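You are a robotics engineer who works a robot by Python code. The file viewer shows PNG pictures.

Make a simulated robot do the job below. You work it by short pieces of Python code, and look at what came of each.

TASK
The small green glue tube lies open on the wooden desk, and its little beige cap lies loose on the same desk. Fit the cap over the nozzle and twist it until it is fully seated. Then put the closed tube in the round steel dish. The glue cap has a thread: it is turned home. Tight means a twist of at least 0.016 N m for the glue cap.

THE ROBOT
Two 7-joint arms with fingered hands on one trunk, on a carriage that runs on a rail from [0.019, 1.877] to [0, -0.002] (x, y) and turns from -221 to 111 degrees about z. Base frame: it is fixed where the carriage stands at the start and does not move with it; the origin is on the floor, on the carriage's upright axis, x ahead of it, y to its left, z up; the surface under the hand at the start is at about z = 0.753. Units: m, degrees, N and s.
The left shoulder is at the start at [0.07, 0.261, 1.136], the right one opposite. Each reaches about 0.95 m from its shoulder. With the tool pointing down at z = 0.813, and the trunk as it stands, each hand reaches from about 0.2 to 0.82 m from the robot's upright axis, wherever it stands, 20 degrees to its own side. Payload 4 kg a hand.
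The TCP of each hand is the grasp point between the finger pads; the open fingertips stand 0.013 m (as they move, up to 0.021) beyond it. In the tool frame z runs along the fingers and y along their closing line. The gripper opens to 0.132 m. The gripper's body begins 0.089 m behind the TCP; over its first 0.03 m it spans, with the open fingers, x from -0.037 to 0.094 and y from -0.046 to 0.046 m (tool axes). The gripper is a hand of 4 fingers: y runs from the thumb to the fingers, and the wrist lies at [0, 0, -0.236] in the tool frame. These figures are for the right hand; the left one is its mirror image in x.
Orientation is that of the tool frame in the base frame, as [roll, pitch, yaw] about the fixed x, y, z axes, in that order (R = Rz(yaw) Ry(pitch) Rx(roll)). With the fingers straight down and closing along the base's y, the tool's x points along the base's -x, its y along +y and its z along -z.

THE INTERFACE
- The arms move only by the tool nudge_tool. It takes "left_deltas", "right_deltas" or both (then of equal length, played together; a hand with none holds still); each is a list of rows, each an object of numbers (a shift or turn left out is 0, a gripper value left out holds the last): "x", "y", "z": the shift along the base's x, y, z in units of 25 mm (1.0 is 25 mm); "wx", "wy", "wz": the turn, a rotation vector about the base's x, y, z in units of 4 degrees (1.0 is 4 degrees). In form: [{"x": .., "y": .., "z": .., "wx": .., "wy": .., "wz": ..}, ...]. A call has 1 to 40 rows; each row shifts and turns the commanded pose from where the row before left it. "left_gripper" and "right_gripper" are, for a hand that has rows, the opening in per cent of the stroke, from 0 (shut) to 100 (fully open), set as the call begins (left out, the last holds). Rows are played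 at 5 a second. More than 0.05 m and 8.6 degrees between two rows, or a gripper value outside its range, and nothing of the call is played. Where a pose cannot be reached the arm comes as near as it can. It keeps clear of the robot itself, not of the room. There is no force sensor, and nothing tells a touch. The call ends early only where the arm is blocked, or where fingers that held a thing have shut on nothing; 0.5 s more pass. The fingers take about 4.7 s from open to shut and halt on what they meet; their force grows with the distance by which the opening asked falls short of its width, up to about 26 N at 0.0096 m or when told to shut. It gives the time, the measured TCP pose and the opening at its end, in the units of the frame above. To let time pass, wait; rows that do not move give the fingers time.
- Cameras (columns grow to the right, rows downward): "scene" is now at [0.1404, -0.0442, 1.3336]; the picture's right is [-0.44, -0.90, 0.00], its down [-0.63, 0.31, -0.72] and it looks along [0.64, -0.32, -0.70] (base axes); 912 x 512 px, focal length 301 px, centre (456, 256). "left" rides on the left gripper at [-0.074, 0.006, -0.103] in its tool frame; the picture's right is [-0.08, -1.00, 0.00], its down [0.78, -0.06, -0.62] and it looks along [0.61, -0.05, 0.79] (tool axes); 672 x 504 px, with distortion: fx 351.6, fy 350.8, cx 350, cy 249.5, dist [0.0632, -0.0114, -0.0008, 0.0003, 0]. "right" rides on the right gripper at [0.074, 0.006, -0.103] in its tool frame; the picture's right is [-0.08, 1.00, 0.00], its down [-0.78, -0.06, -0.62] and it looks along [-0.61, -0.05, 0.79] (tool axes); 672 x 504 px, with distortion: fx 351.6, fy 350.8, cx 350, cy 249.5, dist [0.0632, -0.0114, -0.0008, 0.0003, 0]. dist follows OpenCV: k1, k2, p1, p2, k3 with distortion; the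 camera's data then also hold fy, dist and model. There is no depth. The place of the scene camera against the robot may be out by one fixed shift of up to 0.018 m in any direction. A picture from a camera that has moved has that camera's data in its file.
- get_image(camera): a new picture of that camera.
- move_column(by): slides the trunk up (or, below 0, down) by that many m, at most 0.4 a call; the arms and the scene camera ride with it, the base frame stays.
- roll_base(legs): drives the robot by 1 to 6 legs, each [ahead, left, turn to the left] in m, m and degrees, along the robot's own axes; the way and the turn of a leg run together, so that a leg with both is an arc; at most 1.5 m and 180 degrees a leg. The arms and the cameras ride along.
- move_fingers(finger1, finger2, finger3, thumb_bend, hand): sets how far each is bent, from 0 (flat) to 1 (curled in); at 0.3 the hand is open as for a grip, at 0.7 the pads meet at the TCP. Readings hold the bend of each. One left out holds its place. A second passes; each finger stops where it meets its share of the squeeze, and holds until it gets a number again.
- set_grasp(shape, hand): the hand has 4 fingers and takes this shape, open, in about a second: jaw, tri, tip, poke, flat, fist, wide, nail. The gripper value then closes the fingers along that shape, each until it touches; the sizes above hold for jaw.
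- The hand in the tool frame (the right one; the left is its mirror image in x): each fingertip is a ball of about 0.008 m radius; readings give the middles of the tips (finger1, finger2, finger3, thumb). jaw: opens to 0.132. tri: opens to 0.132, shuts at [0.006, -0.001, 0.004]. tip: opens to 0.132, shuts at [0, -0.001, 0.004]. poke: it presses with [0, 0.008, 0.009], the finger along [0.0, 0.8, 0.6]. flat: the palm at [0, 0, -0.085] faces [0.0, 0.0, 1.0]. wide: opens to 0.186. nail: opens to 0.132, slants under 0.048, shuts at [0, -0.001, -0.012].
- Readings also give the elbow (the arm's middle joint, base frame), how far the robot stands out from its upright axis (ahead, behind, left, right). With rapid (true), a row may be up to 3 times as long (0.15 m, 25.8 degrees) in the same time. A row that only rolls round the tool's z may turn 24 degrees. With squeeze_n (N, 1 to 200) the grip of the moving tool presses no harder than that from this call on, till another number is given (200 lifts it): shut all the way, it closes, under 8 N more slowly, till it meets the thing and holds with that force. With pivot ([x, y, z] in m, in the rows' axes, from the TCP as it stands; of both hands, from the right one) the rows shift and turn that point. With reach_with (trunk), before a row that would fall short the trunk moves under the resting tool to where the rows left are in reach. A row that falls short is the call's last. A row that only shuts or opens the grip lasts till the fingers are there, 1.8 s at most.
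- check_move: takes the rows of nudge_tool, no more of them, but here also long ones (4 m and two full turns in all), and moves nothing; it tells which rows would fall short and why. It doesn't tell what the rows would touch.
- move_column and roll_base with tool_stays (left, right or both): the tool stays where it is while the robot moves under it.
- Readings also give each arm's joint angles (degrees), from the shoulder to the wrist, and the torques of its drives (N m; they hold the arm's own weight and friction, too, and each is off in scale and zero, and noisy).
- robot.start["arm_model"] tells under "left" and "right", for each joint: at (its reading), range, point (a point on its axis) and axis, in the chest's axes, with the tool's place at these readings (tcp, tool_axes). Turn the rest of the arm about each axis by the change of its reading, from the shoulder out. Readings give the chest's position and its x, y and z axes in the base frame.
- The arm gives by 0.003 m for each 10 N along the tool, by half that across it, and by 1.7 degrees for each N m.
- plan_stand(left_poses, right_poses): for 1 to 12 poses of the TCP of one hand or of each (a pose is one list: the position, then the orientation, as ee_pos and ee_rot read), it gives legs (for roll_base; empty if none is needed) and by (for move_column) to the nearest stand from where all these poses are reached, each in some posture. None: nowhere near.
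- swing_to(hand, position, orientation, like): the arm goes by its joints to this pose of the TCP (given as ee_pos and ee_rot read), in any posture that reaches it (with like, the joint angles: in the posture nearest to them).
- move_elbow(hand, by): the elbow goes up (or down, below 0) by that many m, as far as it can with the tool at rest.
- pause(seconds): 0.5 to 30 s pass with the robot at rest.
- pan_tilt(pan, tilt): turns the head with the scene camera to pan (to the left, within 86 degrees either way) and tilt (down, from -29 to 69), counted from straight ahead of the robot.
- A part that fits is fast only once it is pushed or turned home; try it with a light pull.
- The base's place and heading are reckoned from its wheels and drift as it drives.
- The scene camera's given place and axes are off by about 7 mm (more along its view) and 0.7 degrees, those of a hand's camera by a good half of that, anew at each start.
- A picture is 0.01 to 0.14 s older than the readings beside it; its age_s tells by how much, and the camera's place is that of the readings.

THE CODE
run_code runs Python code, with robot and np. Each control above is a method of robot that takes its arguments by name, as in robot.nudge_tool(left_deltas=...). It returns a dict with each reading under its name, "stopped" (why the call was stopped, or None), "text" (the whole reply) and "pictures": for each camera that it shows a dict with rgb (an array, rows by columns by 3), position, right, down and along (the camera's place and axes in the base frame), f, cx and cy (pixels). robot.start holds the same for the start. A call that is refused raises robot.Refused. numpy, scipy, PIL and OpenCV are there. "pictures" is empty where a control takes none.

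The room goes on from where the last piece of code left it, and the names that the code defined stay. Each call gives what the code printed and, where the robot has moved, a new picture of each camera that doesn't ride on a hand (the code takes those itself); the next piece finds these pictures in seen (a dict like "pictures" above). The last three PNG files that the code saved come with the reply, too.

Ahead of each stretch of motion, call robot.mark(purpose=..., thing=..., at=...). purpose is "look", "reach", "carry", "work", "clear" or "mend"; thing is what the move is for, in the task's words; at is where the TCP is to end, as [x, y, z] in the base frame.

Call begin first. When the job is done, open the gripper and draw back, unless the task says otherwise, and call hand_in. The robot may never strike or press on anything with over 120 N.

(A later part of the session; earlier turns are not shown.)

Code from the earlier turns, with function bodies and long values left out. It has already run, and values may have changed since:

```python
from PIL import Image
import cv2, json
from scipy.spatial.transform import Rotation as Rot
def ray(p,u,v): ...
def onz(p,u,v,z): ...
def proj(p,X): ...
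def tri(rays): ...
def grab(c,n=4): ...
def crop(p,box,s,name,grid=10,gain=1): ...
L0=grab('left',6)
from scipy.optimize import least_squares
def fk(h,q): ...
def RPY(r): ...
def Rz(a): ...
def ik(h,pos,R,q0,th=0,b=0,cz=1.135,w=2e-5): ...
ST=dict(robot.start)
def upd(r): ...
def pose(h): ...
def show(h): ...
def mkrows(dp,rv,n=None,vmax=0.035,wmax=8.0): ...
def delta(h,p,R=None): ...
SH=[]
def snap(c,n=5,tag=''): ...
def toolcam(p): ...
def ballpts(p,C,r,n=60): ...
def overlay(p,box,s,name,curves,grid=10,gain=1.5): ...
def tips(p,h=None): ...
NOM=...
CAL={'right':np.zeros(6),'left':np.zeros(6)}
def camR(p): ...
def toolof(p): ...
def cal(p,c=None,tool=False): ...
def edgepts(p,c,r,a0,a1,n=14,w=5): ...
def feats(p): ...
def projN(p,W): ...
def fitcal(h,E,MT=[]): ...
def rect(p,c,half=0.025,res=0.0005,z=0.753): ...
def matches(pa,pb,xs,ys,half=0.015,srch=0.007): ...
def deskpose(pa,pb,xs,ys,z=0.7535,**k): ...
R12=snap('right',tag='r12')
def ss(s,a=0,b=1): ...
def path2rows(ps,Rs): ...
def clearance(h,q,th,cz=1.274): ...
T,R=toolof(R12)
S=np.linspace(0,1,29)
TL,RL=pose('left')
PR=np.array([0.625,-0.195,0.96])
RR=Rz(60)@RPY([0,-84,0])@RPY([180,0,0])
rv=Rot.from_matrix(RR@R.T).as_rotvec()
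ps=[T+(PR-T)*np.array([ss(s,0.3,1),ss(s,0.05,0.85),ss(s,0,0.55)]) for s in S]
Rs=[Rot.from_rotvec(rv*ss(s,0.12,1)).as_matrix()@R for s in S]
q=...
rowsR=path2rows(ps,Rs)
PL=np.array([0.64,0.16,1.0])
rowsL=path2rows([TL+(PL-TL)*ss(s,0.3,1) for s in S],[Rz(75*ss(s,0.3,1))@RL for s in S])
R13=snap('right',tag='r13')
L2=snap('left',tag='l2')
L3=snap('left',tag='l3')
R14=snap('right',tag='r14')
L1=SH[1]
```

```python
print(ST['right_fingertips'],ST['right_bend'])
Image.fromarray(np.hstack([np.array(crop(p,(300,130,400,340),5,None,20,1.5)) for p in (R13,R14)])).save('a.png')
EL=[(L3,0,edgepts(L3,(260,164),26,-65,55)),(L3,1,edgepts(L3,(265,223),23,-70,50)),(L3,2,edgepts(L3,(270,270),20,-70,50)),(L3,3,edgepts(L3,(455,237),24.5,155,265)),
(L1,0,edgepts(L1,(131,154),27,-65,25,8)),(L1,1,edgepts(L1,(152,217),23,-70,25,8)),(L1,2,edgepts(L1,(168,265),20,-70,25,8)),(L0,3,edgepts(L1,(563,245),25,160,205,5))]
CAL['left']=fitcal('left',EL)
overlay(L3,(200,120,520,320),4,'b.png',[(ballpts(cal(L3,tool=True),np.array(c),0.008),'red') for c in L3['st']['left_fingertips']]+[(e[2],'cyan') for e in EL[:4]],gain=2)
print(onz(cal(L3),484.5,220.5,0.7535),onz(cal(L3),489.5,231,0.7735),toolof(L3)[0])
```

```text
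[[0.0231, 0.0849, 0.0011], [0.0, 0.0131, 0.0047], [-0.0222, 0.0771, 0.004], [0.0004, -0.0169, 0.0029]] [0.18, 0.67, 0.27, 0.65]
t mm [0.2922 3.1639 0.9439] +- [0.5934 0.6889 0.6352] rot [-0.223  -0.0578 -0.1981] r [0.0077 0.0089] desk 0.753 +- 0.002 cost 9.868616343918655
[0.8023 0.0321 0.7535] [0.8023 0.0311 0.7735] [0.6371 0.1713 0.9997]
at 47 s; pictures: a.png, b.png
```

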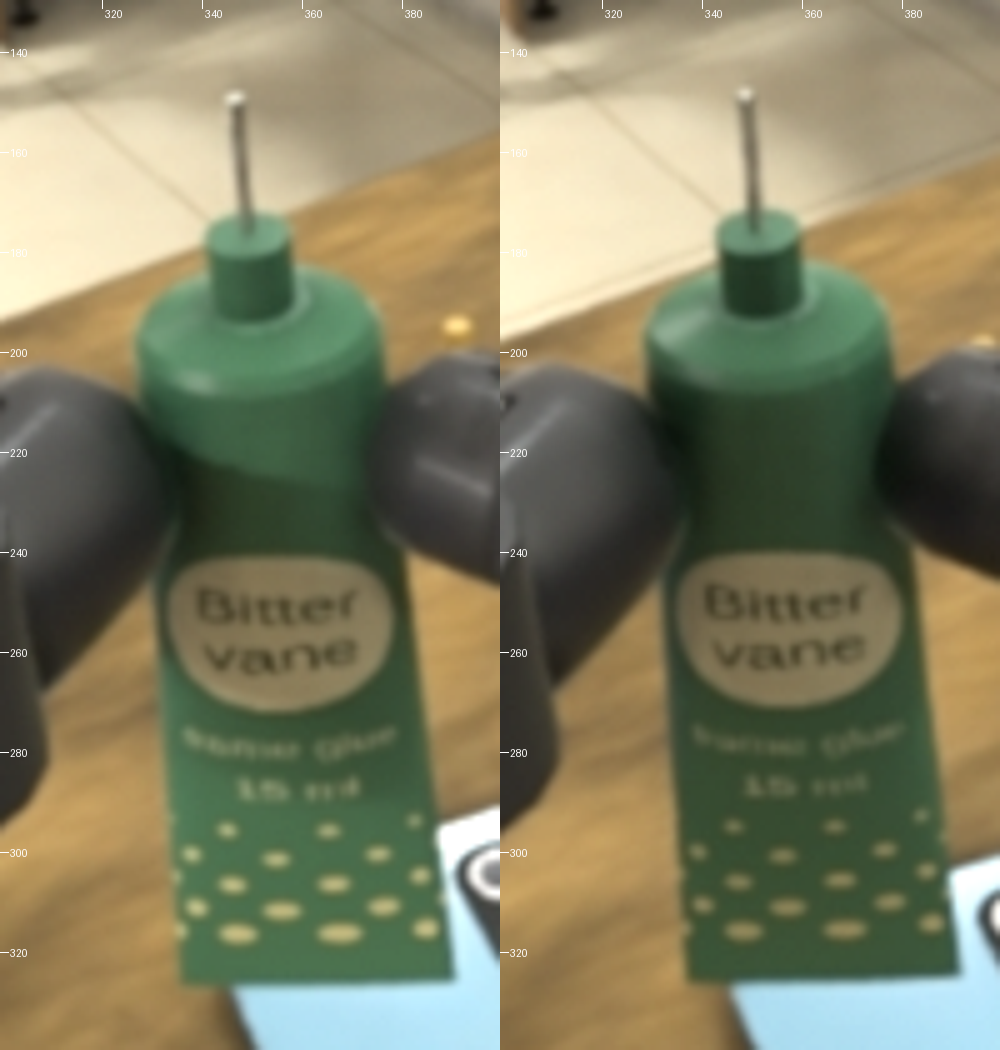

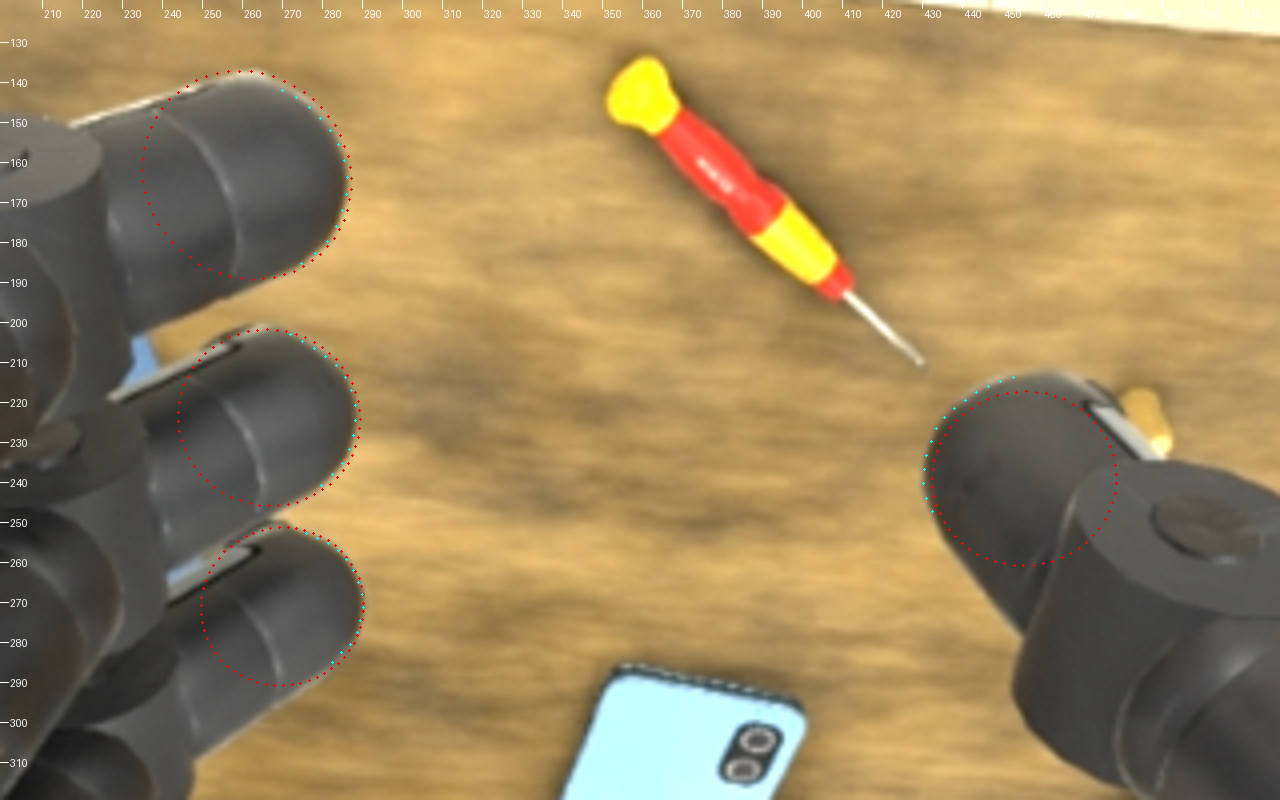

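```python
T,R=toolof(L3);RC=RPY([180,0,330])
rows=mkrows(np.array([0.797,0.032,0.825])-T,Rot.from_matrix(RC@R.T).as_rotvec(degrees=True),vmax=0.028)
print(robot.check_move(left_deltas=rows+[dict(z=-2.3,x=0.2)])['text'])
upd(robot.nudge_tool(left_deltas=rows,left_gripper=17,squeeze_n=7));show('left')
L4=snap('left',tag='l4');print(ST['left_fingertips'],toolof(L4)[0])
R15=snap('right',tag='r15')
Image.fromarray(L4['rgb']).save('l.png');Image.fromarray(R15['rgb']).save('r.png')
```

```text
every row is in reach
left fingertips at the last pose, as now bent (base frame): [[0.765, 0.014, 0.762], [0.785, 0.002, 0.762], [0.805, -0.01, 0.762], [0.819, 0.062, 0.763]]
left t 50.3 pos [0.7954, 0.0314, 0.8254] rot [179.8, 0.3, -30.1] open 0.0222 q [69.0, 40.8, -86.4, 41.9, -92.8, 71.6, 92.2] elbow [0.5535, 0.2302, 1.1688] chest [-0.001, 0.0006, 1.275]
[[-0.0235, 0.0197, 0.0055], [-0.0006, 0.0199, 0.0064], [0.023, 0.0186, 0.0067], [0.0006, -0.0201, 0.0024]] [0.7969 0.0304 0.825 ]
at 50 s; pictures: scene, l.png, r.png
```

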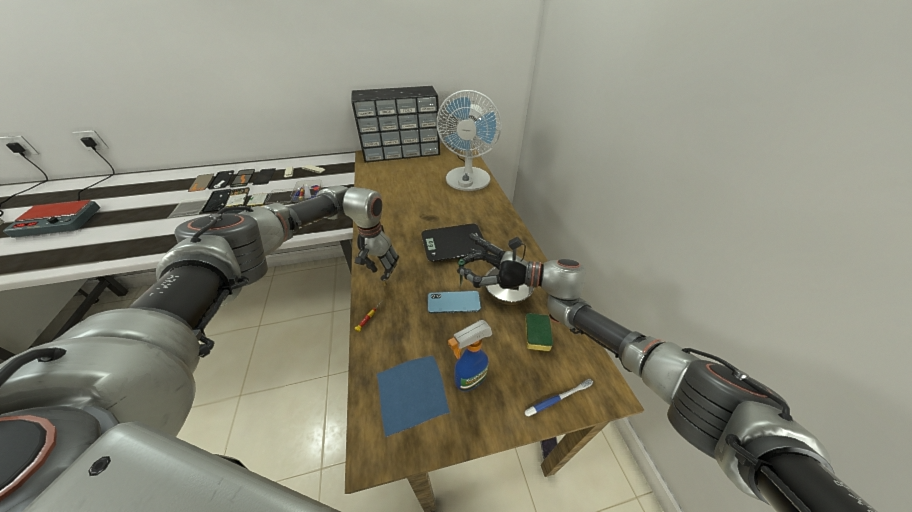

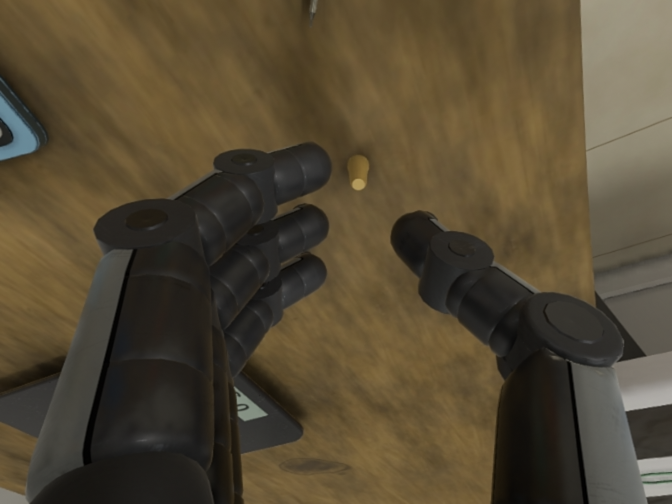

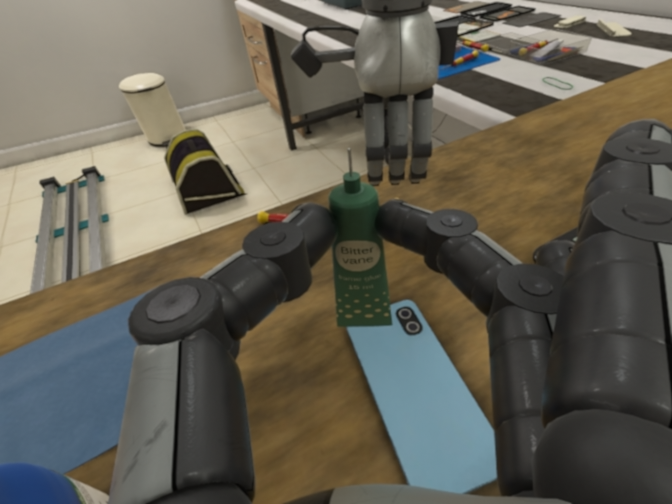

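```python
crop(L4,(335,145,385,200),18,'a.png',5,1.5)
m34=matches(L3,L4,np.arange(0.72,1.0,0.015),np.arange(-0.12,0.12,0.015),srch=0.008);print(len(m34))
def autoedges(p,idx=(0,1,2,3)):
    out=[]
    for i in idx:
        C=np.array(p['st'][p['cam']+'_fingertips'][i]);b=ballpts(cal(p,tool=True),C,0.009 if i==3 else 0.0078);c=b.mean(0);r=np.linalg.norm(b-c,axis=1).mean()
        a=(155,260) if i==3 else (-60,55)
        if p['cam']=='right':a=(180-a[1],180-a[0])
        out.append((p,i,edgepts(p,c,r,*a)))
    return out
EL2=EL+autoedges(L4)
CAL['left']=fitcal('left',EL2,[(L3,L4,m34)])
overlay(L4,(260,120,460,310),5,'b.png',[(ballpts(cal(L4,tool=True),np.array(c),0.008),'red') for c in L4['st']['left_fingertips']]+[(e[2],'cyan') for e in EL2[-4:]],gain=2)
print(tri([ray(cal(L3),489.5,231),ray(cal(L4),358.3,184.3)]))
```

```text
42
t mm [-0.1416  3.1103  1.9   ] +- [0.3986 0.3222 0.4652] rot [-0.1405  0.3594  0.0272] r [0.0077 0.0091] desk 0.7524054918434581 +- 0.0011962325649634415 cost 23.757702223526206
(array([0.8023, 0.0278, 0.7733]), [0.0002738883794853982, 0.0002738883794852419])
at 50 s; pictures: a.png, b.png
```

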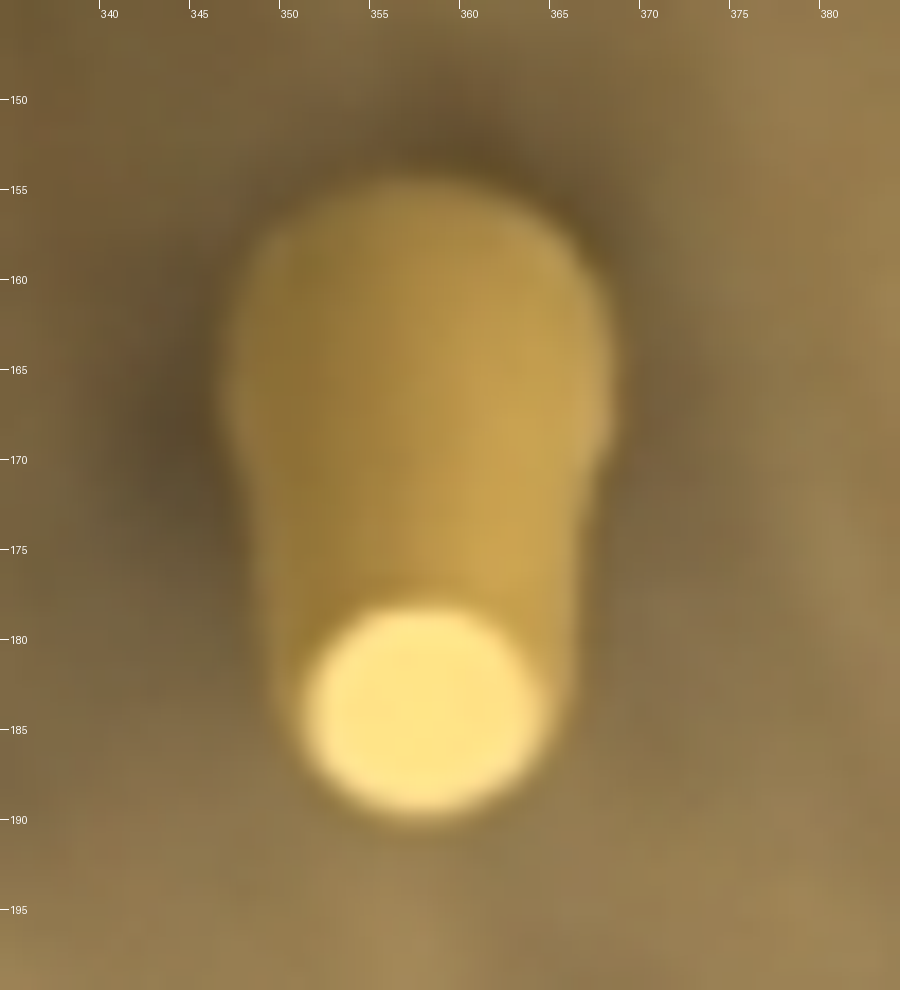

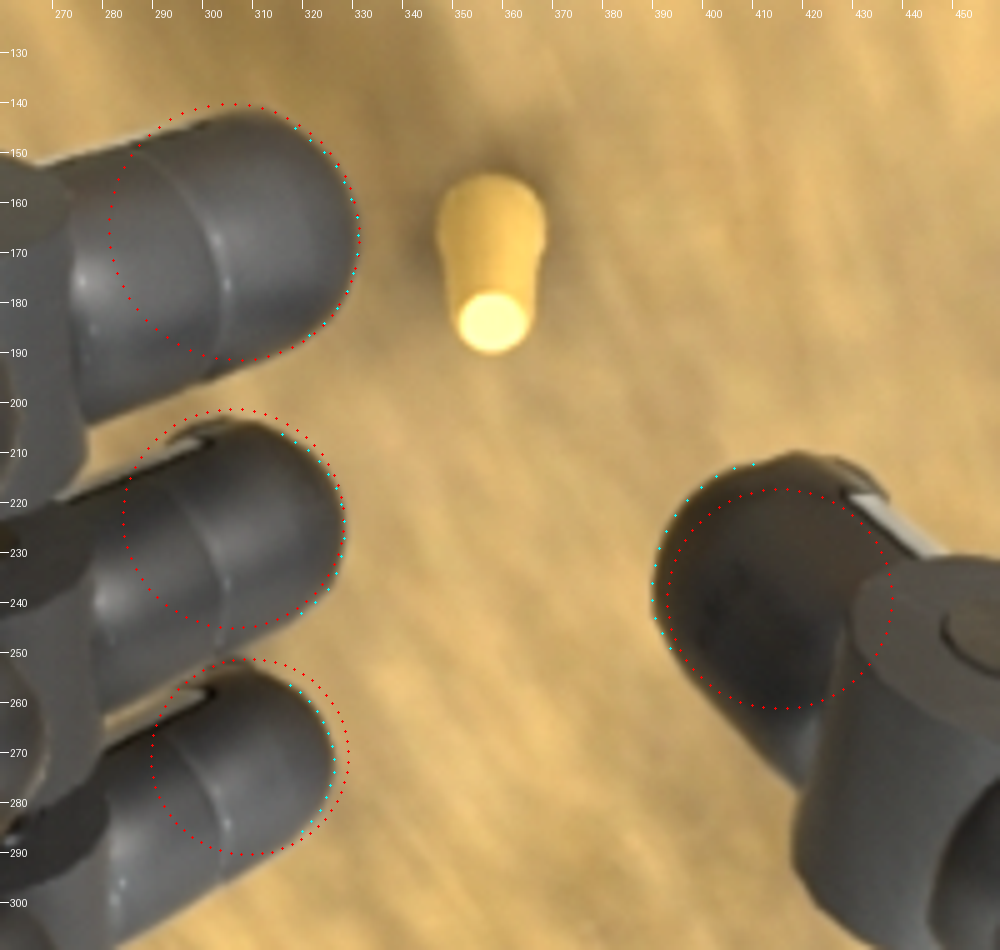

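```python
T,R=toolof(L4);cap=onz(cal(L4),358.0,184.0,0.7735);print(cap,onz(cal(L4),357.6,163.8,0.753))
robot.mark(purpose='reach',thing='beige cap',at=[float(cap[0]),float(cap[1]),0.7715])
upd(robot.nudge_tool(left_deltas=mkrows(np.r_[cap[:2],0.788]-T,Rot.from_matrix(RC@R.T).as_rotvec(degrees=True),n=5)));show('left')
L5=snap('left',tag='l5');print(ST['left_fingertips'],toolof(L5)[0])
m45=matches(L4,L5,np.arange(0.72,0.95,0.015),np.arange(-0.12,0.12,0.015),half=0.012,srch=0.004);print(len(m45))
m35=matches(L3,L5,np.arange(0.72,0.95,0.015),np.arange(-0.12,0.12,0.015),srch=0.005);print(len(m35))
CAL['left']=fitcal('left',EL2,[(L3,L4,m34),(L4,L5,m45),(L3,L5,m35)])
def blob(p,box):
    a=p['rgb'][box[1]:box[3],box[0]:box[2]].astype(float);g=a[...,0]+a[...,1]
    g=cv2.resize(g,None,fx=8,fy=8,interpolation=cv2.INTER_CUBIC);th=0.82*np.percentile(g,99.7);v,u=np.nonzero(g>th)
    return np.array([(u.mean()+.5)/8-.5+box[0],(v.mean()+.5)/8-.5+box[1]]),np.sqrt(len(u)/64/np.pi)
b4=blob(L4,(340,165,380,205));b5=blob(L5,(338,190,385,245));print(b4,b5)
print(tri([ray(cal(L3),489.5,231),ray(cal(L4),*b4[0]),ray(cal(L5),*b5[0])]))
crop(L5,(310,170,410,260),10,'a.png',5,1.5);
```

```text
[0.8017 0.0277 0.7735] [0.8008 0.0281 0.753 ]
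left t 51.5 pos [0.8017, 0.0305, 0.7873] rot [-179.6, 0.1, -30.1] open 0.0222 q [66.2, 36.6, -86.1, 34.0, -92.5, 68.4, 88.4] elbow [0.5496, 0.2049, 1.1468] chest [-0.0009, 0.0005, 1.275]
[[-0.0235, 0.0197, 0.0055], [-0.0006, 0.0199, 0.0064], [0.023, 0.0186, 0.0067], [0.0006, -0.0201, 0.0024]] [0.8022 0.031  0.7877]
57
31
t mm [0.5934 3.1773 1.4348] +- [0.3553 0.3042 0.4374] rot [-0.127  -0.008   0.0426] r [0.0076 0.0092] desk 0.7510303418891281 +- 0.0008053708047520297 cost 57.86872570357704
(array([358.1698, 183.89  ]), np.float64(5.987457802060022)) (array([359.1052, 210.5875]), np.float64(8.950399202656337))
(array([0.8017, 0.0295, 0.7722]), [0.0008914223654603144, 0.001772218635915747, 0.0023075728904109302])
at 52 s; pictures: scene, a.png
```

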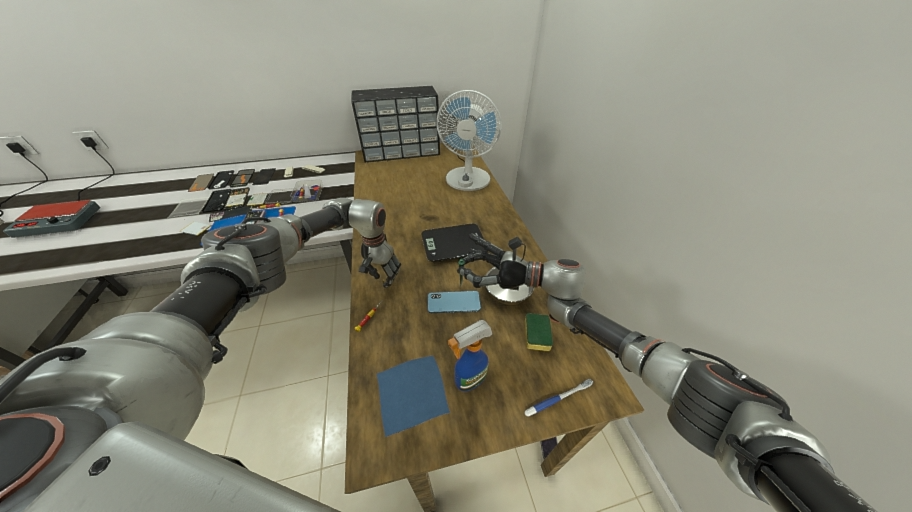

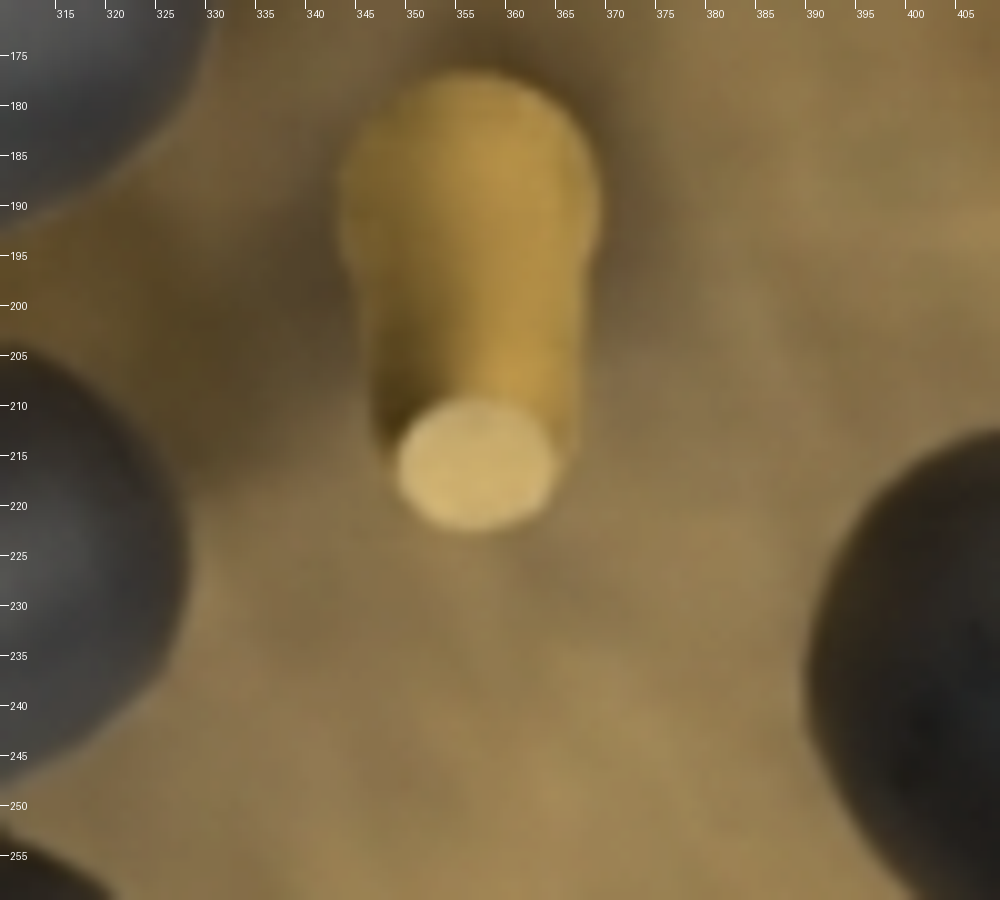

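```python
def fkpose(st,h):
    t,R,_=fk(h,st[h+'_joint angles']);C=np.array(st['chest axes']).T;return C@t+st['chest position'],C@R
for p in (L3,L4,L5):
    print(toolof(p)[0],p['st']['left_ee_pos'],fkpose(p['st'],'left')[0],Rot.from_matrix(toolof(p)[1]).as_euler('xyz',True),p['st']['left_ee_rot'])
def camat(p,T,R,c):
    t,Rc=NOM[p['cam']];Rw=R@Rot.from_rotvec(c[3:]).as_matrix()@Rc
    q=dict(p);q['position']=T+R@(t+c[:3]);q['right'],q['down'],q['along']=Rw.T;return q
def und(p,uv):
    K=np.array([[p['f'],0,p['cx']],[0,p['fy'],p['cy']],[0,0,1.]])
    x=cv2.undistortPoints(np.array(uv,float).reshape(-1,1,2),K,np.array(p['dist'],float))[:,0];return np.c_[x,np.ones(len(x))]
def hit(q,n,z):
    d=n@np.array([q['right'],q['down'],q['along']]);return q['position']+d*((z-q['position'][2])/d[:,2])[:,None]
def BA(h,E,pics,MT,caps):
    base=[((toolof(p)[0]+np.array(p['st'][h+'_ee_pos']))/2,toolof(p)[1]) for p in pics];n=len(pics)
    En=[und(p,pts) for p,i,pts in E];Mn=[(a,b,und(pics[a],[x[0] for x in m]),und(pics[b],[x[1] for x in m])) for a,b,m in MT]
    def poses(x): return [(base[k][0]+x[12+6*k:15+6*k],Rot.from_rotvec(x[15+6*k:18+6*k]).as_matrix()@base[k][1]) for k in range(n)]
    def f(x):
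        c=x[:6];res=[];q=camat(pics[0],np.zeros(3),np.eye(3),c);e0=12+6*n
        for k,(p,i,pts) in enumerate(E):
            C=np.array(p['st'][h+'_fingertips'][i])+x[e0+3*k:e0+3+3*k];C[0]=[-.023,0,.023,0][i]*(1 if h=='left' else -1)+0.3*x[e0+3*k]
            d=En[k]@np.array([q['right'],q['down'],q['along']]);d/=np.linalg.norm(d,axis=1)[:,None]
            res+=list((np.linalg.norm(np.cross(C-q['position'],d),axis=1)-(x[7] if i==3 else x[6]))/0.0003)
        qs=[camat(p,T,R,c) for p,(T,R) in zip(pics,poses(x))]
        for a,b,na,nb in Mn: res+=list(((hit(qs[a],na,x[8])-hit(qs[b],nb,x[8]))[:,:2]/0.0004).ravel())
        for k,uv in caps: res+=list((projN(qs[k],[x[9:12]])[0]-uv)/0.5)
        return np.r_[res,c[:3]/0.003,c[3:]/np.radians(0.3),(x[6]-0.008)/0.0003,(x[7]-0.009)/0.0004,(x[8]-0.7533)/0.001,(x[12:e0].reshape(n,6)/np.r_[[0.001]*3,[0.003]*3]).ravel(),x[e0:]/0.0005]
    s=least_squares(f,np.r_[CAL[h],0.008,0.009,0.753,0.802,0.029,0.773,np.zeros(6*n+3*len(E))],x_scale=0.001,loss='soft_l1',f_scale=2)
    x=s.x;print('t mm',x[:3]*1e3,'rot',np.degrees(x[3:6]),'r',x[6:8],'desk',x[8],'cap',x[9:12],'cost',s.cost)
    Cv=np.linalg.inv(s.jac.T@s.jac)
    g=lambda x:poses(x)[-1][1].T@(x[9:12]-poses(x)[-1][0])
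    J=np.array([(g(x+np.eye(len(x))[i]*1e-6)-g(x))/1e-6 for i in range(len(x))]).T
    print('cap top in last tool frame mm',g(x)*1e3,'+-',np.sqrt(np.diag(J@Cv@J.T))*1e3)
    for T,R in poses(x): print(T,Rot.from_matrix(R).as_euler('xyz',True))
    return x,poses(x)
caps=[(0,(489.3,230.7)),(1,(358.1,183.9)),(2,(357.0,215.8))]
x,PO=BA('left',EL2,[L3,L4,L5],[(0,1,m34),(1,2,m45),(0,2,m35)],caps)
```

```text
[0.6371 0.1713 0.9997] [0.6377, 0.1711, 0.9994] [0.6353 0.1707 1.0004] [179.9452  -0.0173 -89.5301] [180.0, 0.2, -89.7]
[0.7969 0.0304 0.825 ] [0.7954, 0.0314, 0.8254] [0.7952 0.0315 0.8254] [179.679    0.1017 -30.159 ] [179.8, 0.3, -30.1]
[0.8022 0.031  0.7877] [0.8017, 0.0305, 0.7873] [0.8003 0.0298 0.7892] [-179.6342   -0.0704  -30.0234] [-179.6, 0.1, -30.1]
t mm [0.6312 2.9483 1.7582] rot [-0.3098  0.0451 -0.0162] r [0.0076 0.0093] desk 0.7532006875185631 cap [0.8008 0.0294 0.7738] cost 60.70807502941787
cap top in last tool frame mm [-0.3391  1.2882 14.3793] +- [0.9139 0.2703 1.5063]
[0.6372 0.1708 0.9995] [179.9272  -0.1326 -89.571 ]
[0.7967 0.0319 0.8247] [179.7117   0.1118 -30.0645]
[0.8017 0.0303 0.7882] [-179.7301   -0.0748  -30.1193]
at 52 s; pictures: none, as the robot has not moved
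```

```python
CAL['left']=x[:6].copy();T5,R5_=PO[-1];q=camat(L5,T5,R5_,CAL['left'])
rim=np.array([onz(q,u,v,0.7532) for u,v in [(343.3,188),(344.7,183),(349,178.8),(356,176.6),(362,178),(367,182),(369.4,188)]])
s=least_squares(lambda c:np.linalg.norm(rim[:,:2]-c[:2],axis=1)-c[2],[0.8,0.03,0.005],x_scale=1e-3);print(s.x,R5_.T@(np.r_[s.x[:2],0.7532]-T5)*1e3)
capxy=(s.x[:2]+x[9:11])/2
if np.linalg.norm(s.x[:2]-x[9:11])<0.0015:
    upd(robot.nudge_tool(left_deltas=mkrows(np.r_[capxy,0.7717]-T5,[0,0,0],n=4)));show('left')
    L6=snap('left',tag='l6');print(ST['left_fingertips'],toolof(L6)[0])
    crop(L6,(310,180,410,270),10,'a.png',5,1.5)
```

```text
[0.8003 0.0296 0.0056] [-0.9281  1.444  35.0096]
left t 52.6 pos [0.801, 0.027, 0.77] rot [-179.6, 0.1, -30.1] open 0.0222 q [64.8, 34.5, -85.7, 30.3, -92.1, 67.0, 86.7] elbow [0.5431, 0.1908, 1.1389] chest [-0.0009, 0.0006, 1.275]
[[-0.0235, 0.0197, 0.0055], [-0.0006, 0.0199, 0.0064], [0.023, 0.0186, 0.0067], [0.0006, -0.0201, 0.0024]] [0.8017 0.0282 0.7704]
at 53 s; pictures: scene, a.png
```

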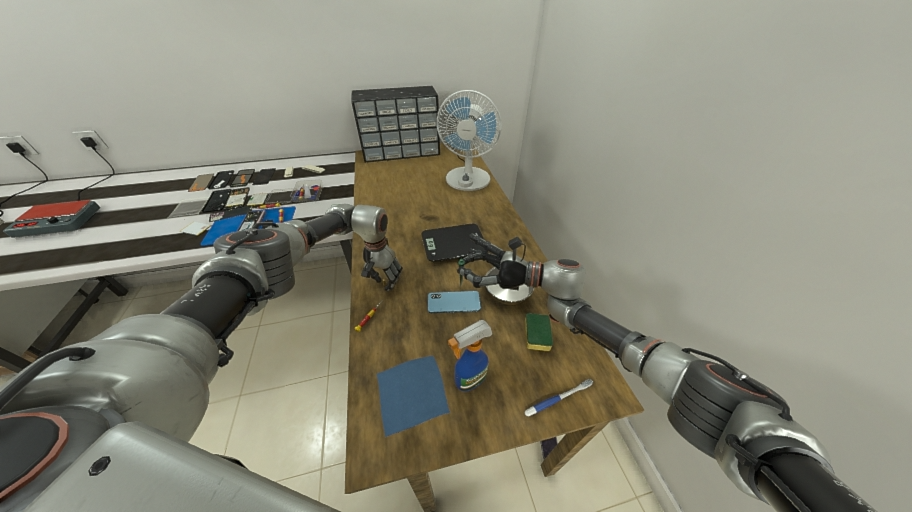

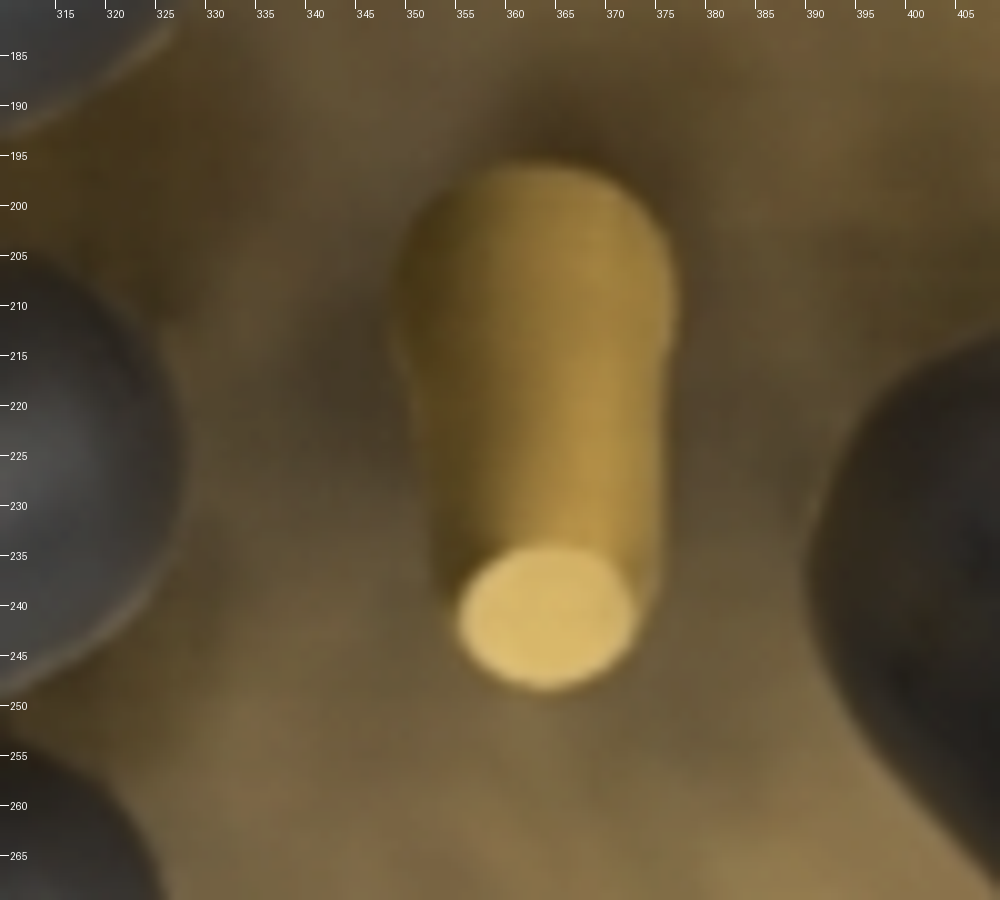

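```python
m56=matches(L5,L6,np.arange(0.72,0.95,0.015),np.arange(-0.12,0.12,0.015),half=0.012,srch=0.004)
m46=matches(L4,L6,np.arange(0.72,0.95,0.015),np.arange(-0.12,0.12,0.015),half=0.012,srch=0.004)
caps=caps[:3]+[(3,(364.2,241.2))]
x,PO=BA('left',EL2,[L3,L4,L5,L6],[(0,1,m34),(1,2,m45),(0,2,m35),(2,3,m56),(1,3,m46)],caps)
CAL['left']=x[:6].copy();T6,R6_=PO[-1];q=camat(L6,T6,R6_,CAL['left'])
rim=np.array([onz(q,u,v,x[8]) for u,v in [(348.3,209),(350,203),(355,197.8),(363,195.5),(370,197.2),(375,202),(377.3,208)]])
s=least_squares(lambda c:np.linalg.norm(rim[:,:2]-c[:2],axis=1)-c[2],[0.8,0.03,0.005],x_scale=1e-3);print(s.x,R6_.T@(np.r_[s.x[:2],x[8]]-T6)*1e3)
R16=snap('right',tag='r16');crop(R16,(360,160,430,215),14,'r.png',5,1.5);crop(grab('scene',8),(360,255,410,300),18,'s.png',5,1.6);
```

```text
t mm [0.6366 2.8294 1.7024] rot [-0.355   0.0287 -0.0029] r [0.0076 0.0093] desk 0.7530719505294963 cap [0.8004 0.0295 0.7744] cost 118.92340038565331
cap top in last tool frame mm [-1.5304 -0.9558 -3.3911] +- [0.8077 0.261  1.2259]
[0.6374 0.1707 0.9993] [179.9366  -0.1404 -89.5816]
[0.7966 0.0318 0.8244] [179.7479   0.118  -30.064 ]
[0.8017 0.0302 0.788 ] [-179.7014   -0.0681  -30.1248]
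[0.8012 0.0279 0.771 ] [-179.695    -0.1003  -30.1057]
[0.8003 0.0296 0.0056] [-1.6511 -0.9141 17.9533]
at 53 s; pictures: r.png, s.png
```

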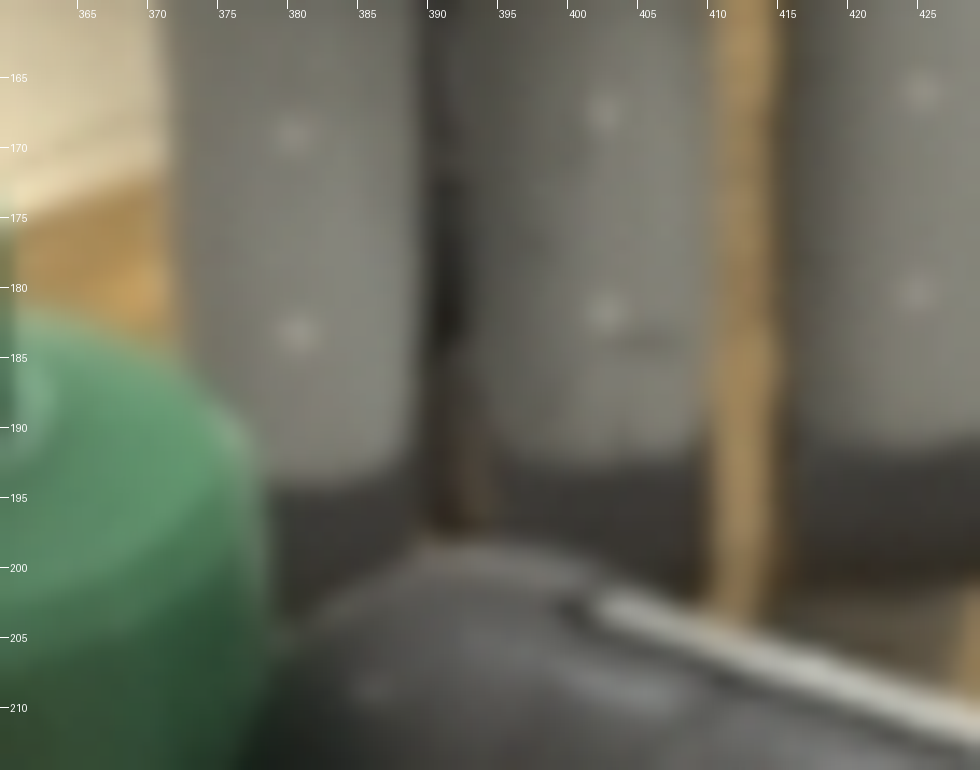

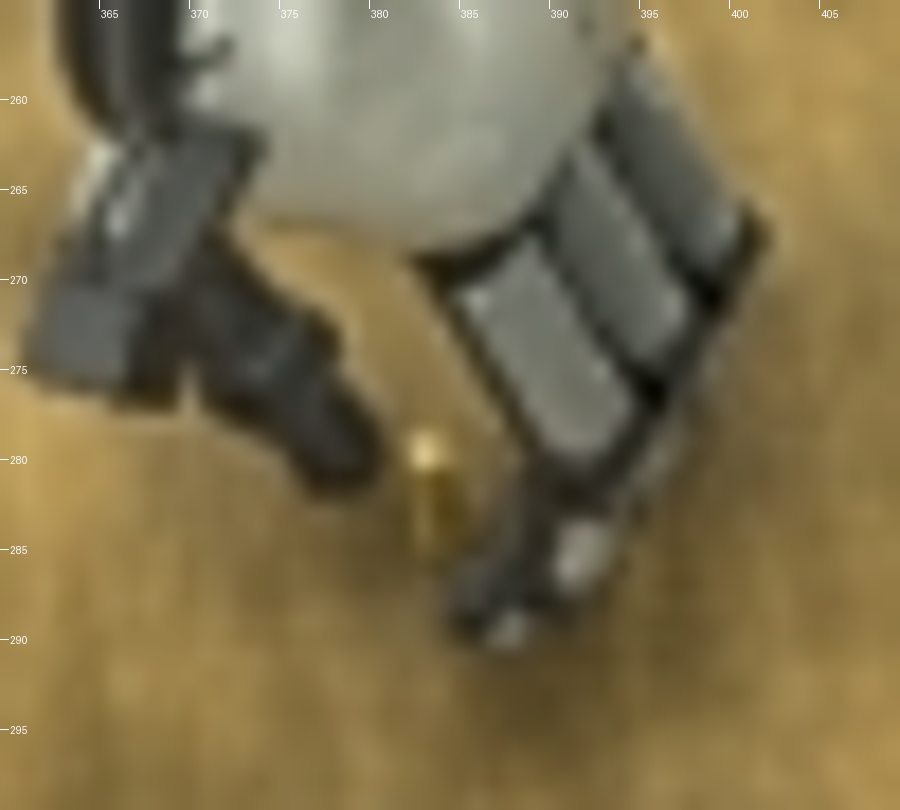

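```python
upd(robot.nudge_tool(left_deltas=mkrows(R6_@np.array([-0.0015,-0.001,0.0]),[0,0,0],n=2),left_gripper=13));show('left')
L7=snap('left',tag='l7');print(ST['left_fingertips'],ST['left_bend'],toolof(L7)[0])
m67=matches(L6,L7,np.arange(0.72,0.95,0.015),np.arange(-0.12,0.12,0.015),half=0.012,srch=0.004)
x,PO=BA('left',EL2+autoedges(L7),[L3,L4,L5,L6,L7],[(0,1,m34),(1,2,m45),(0,2,m35),(2,3,m56),(1,3,m46),(3,4,m67)],caps)
crop(L7,(310,180,410,270),10,'a.png',5,1.5);
```

```text
left t 53.8 pos [0.802, 0.0291, 0.7712] rot [-179.6, 0.0, -30.1] open 0.0164 q [64.7, 34.9, -85.8, 30.9, -92.2, 66.9, 86.9] elbow [0.545, 0.1938, 1.1382] chest [-0.001, 0.0006, 1.275]
[[-0.022, 0.0148, 0.0048], [-0.0002, 0.0151, 0.0049], [0.0229, 0.0154, 0.0044], [0.0003, -0.0167, 0.0026]] [0.66, 0.66, 0.66, 0.65] [0.8002 0.03   0.7715]
t mm [0.61   2.6388 1.5137] rot [-0.3955  0.0178  0.0309] r [0.0076 0.0093] desk 0.7533100588436156 cap [0.8003 0.0296 0.7746] cost 163.29174385567168
cap top in last tool frame mm [-0.4175  0.2811 -3.4974] +- [0.8108 0.261  1.2253]
[0.6376 0.1707 0.9993] [179.9521  -0.1486 -89.5764]
[0.7967 0.0318 0.8244] [179.7803   0.1269 -30.0509]
[0.8017 0.0301 0.788 ] [-179.6683   -0.0628  -30.1119]
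[0.8012 0.0279 0.771 ] [-179.6556   -0.0974  -30.0909]
[0.8009 0.0296 0.7711] [-179.6849   -0.1032  -30.167 ]
at 54 s; pictures: scene, a.png
```

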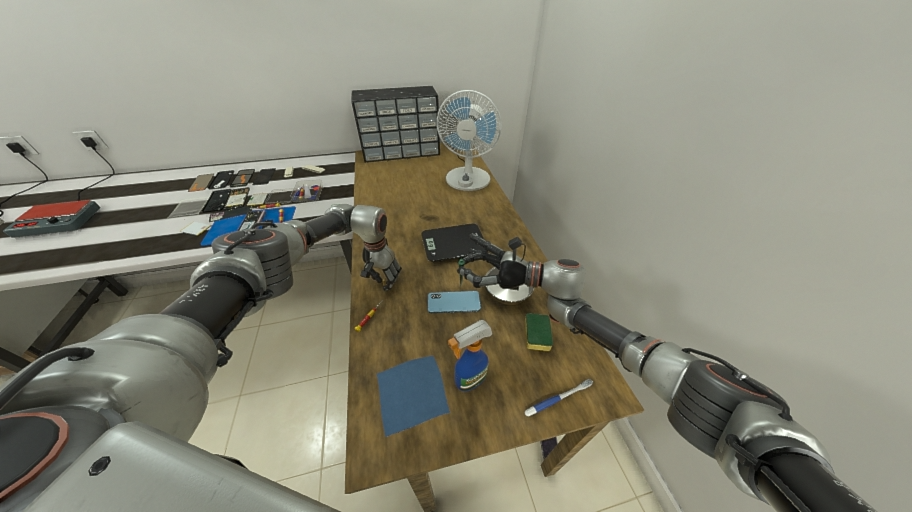

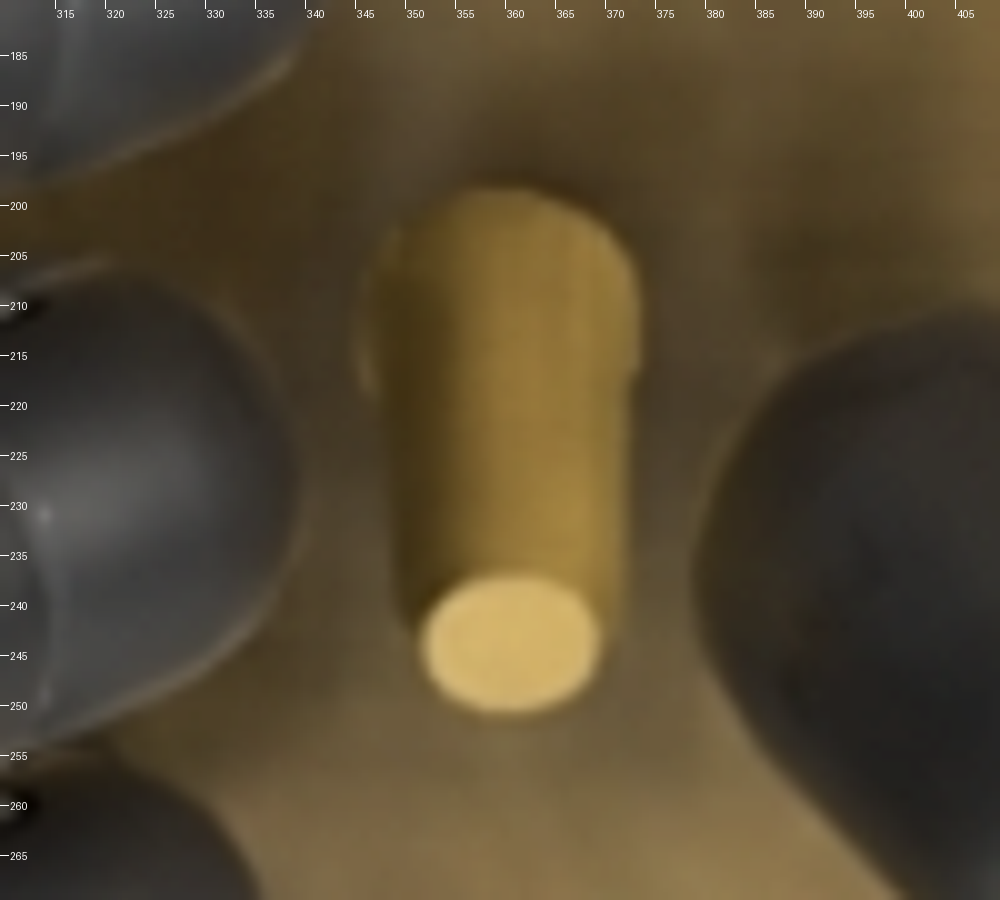

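```python
upd(robot.nudge_tool(left_deltas=[{'x':0}],left_gripper=0,squeeze_n=7));show('left')
L8=snap('left',tag='l8');print(ST['left_fingertips'],ST['left_bend'],toolof(L8)[0],ST['right_opening'])
crop(L8,(310,170,410,270),10,'a.png',5,1.5);
```

```text
left t 55.5 pos [0.8021, 0.0292, 0.7717] rot [-179.6, 0.0, -30.1] open 0.0005 q [64.8, 35.0, -85.8, 31.0, -92.2, 66.9, 87.0] elbow [0.545, 0.1938, 1.1382] chest [-0.0011, 0.0006, 1.2751]
[[-0.0232, 0.0052, 0.0037], [0.0001, 0.0123, 0.0053], [0.0235, 0.0047, 0.0045], [-0.0003, -0.0073, 0.0028]] [0.71, 0.66, 0.71, 0.7] [0.8002 0.0301 0.7719] 0.015
at 56 s; pictures: scene, a.png
```

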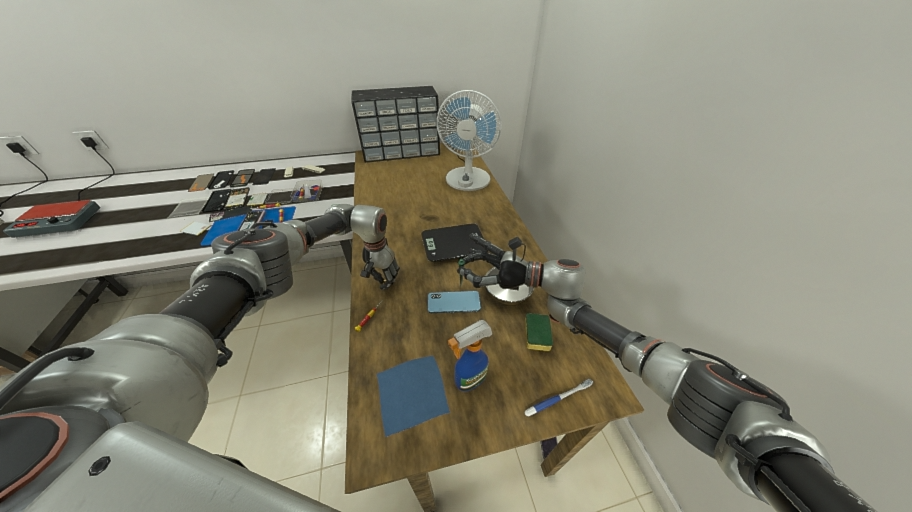

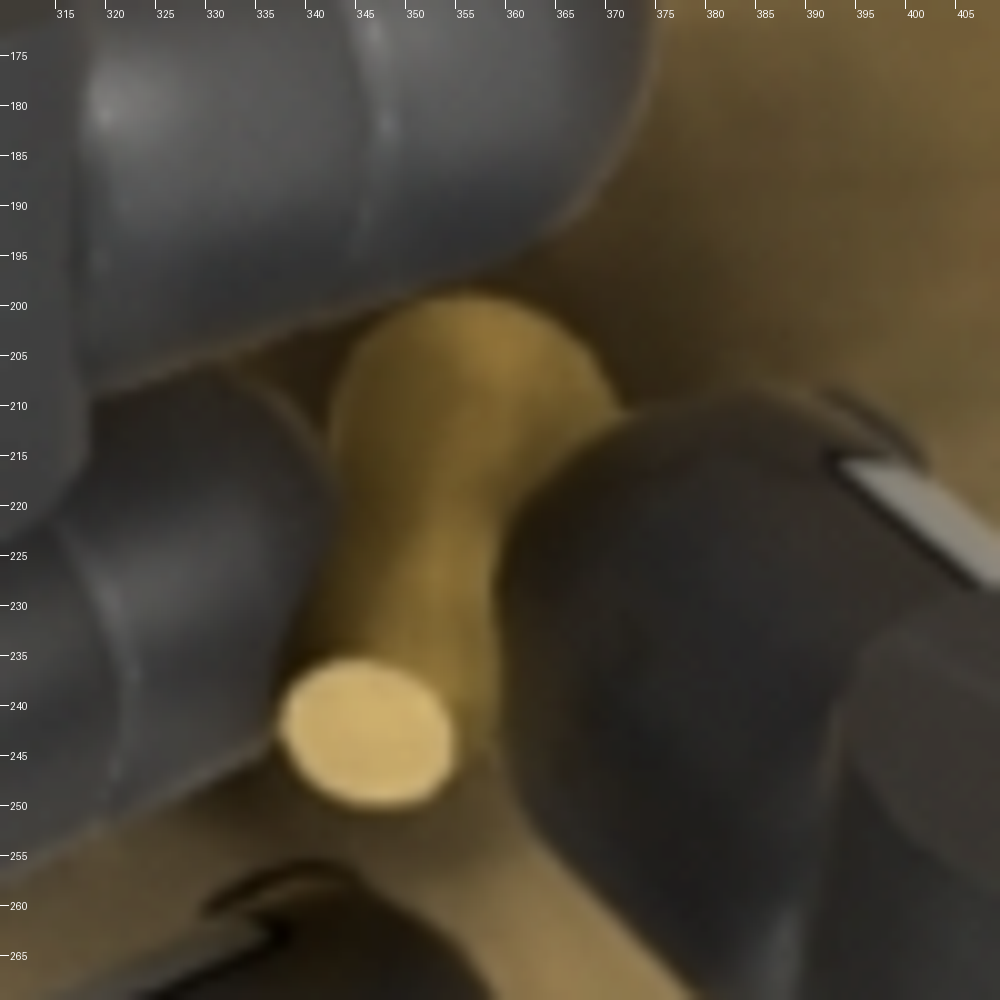

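```python
robot.mark(purpose='carry',thing='beige cap',at=[0.632,-0.182,1.0])
upd(robot.move_fingers(finger1=0.635,finger3=0.66,hand='left'));show('left')
L9=snap('left',tag='l9');print(ST['left_fingertips'],ST['left_bend'])
ft=np.array(ST['left_fingertips'])
if ft[1,1]-ft[3,1]<0.0235:
    upd(robot.nudge_tool(left_deltas=mkrows([0,0,0.025],[0,0,0],vmax=0.007)));show('left')
L10=snap('left',tag='l10');print(ST['left_fingertips'],ST['left_bend'])
Image.fromarray(np.hstack([np.array(crop(p,(320,175,390,265),8,None,10,1.7)) for p in (L9,L10)])).save('a.png')
```

```text
left t 56.5 pos [0.802, 0.0291, 0.7717] rot [-179.6, 0.0, -30.1] open 0.0139 q [64.8, 35.0, -85.8, 31.0, -92.2, 66.9, 86.9] elbow [0.545, 0.1938, 1.1382] chest [-0.0011, 0.0006, 1.275]
[[-0.0232, 0.009, 0.0041], [0.0001, 0.0123, 0.0053], [0.0232, 0.0096, 0.0058], [-0.0003, -0.0073, 0.0028]] [0.7, 0.67, 0.69, 0.7]
left t 58.0 pos [0.7983, 0.0303, 0.7975] rot [-179.5, 0.0, -30.1] open 0.0139 q [66.8, 38.0, -86.3, 36.8, -93.0, 69.0, 90.1] elbow [0.5448, 0.2124, 1.1493] chest [-0.001, 0.0006, 1.275]
[[-0.0232, 0.009, 0.0041], [0.0001, 0.0123, 0.0053], [0.0232, 0.0096, 0.0058], [-0.0003, -0.0073, 0.0028]] [0.7, 0.66, 0.69, 0.7]
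at 58 s; pictures: scene, a.png
```

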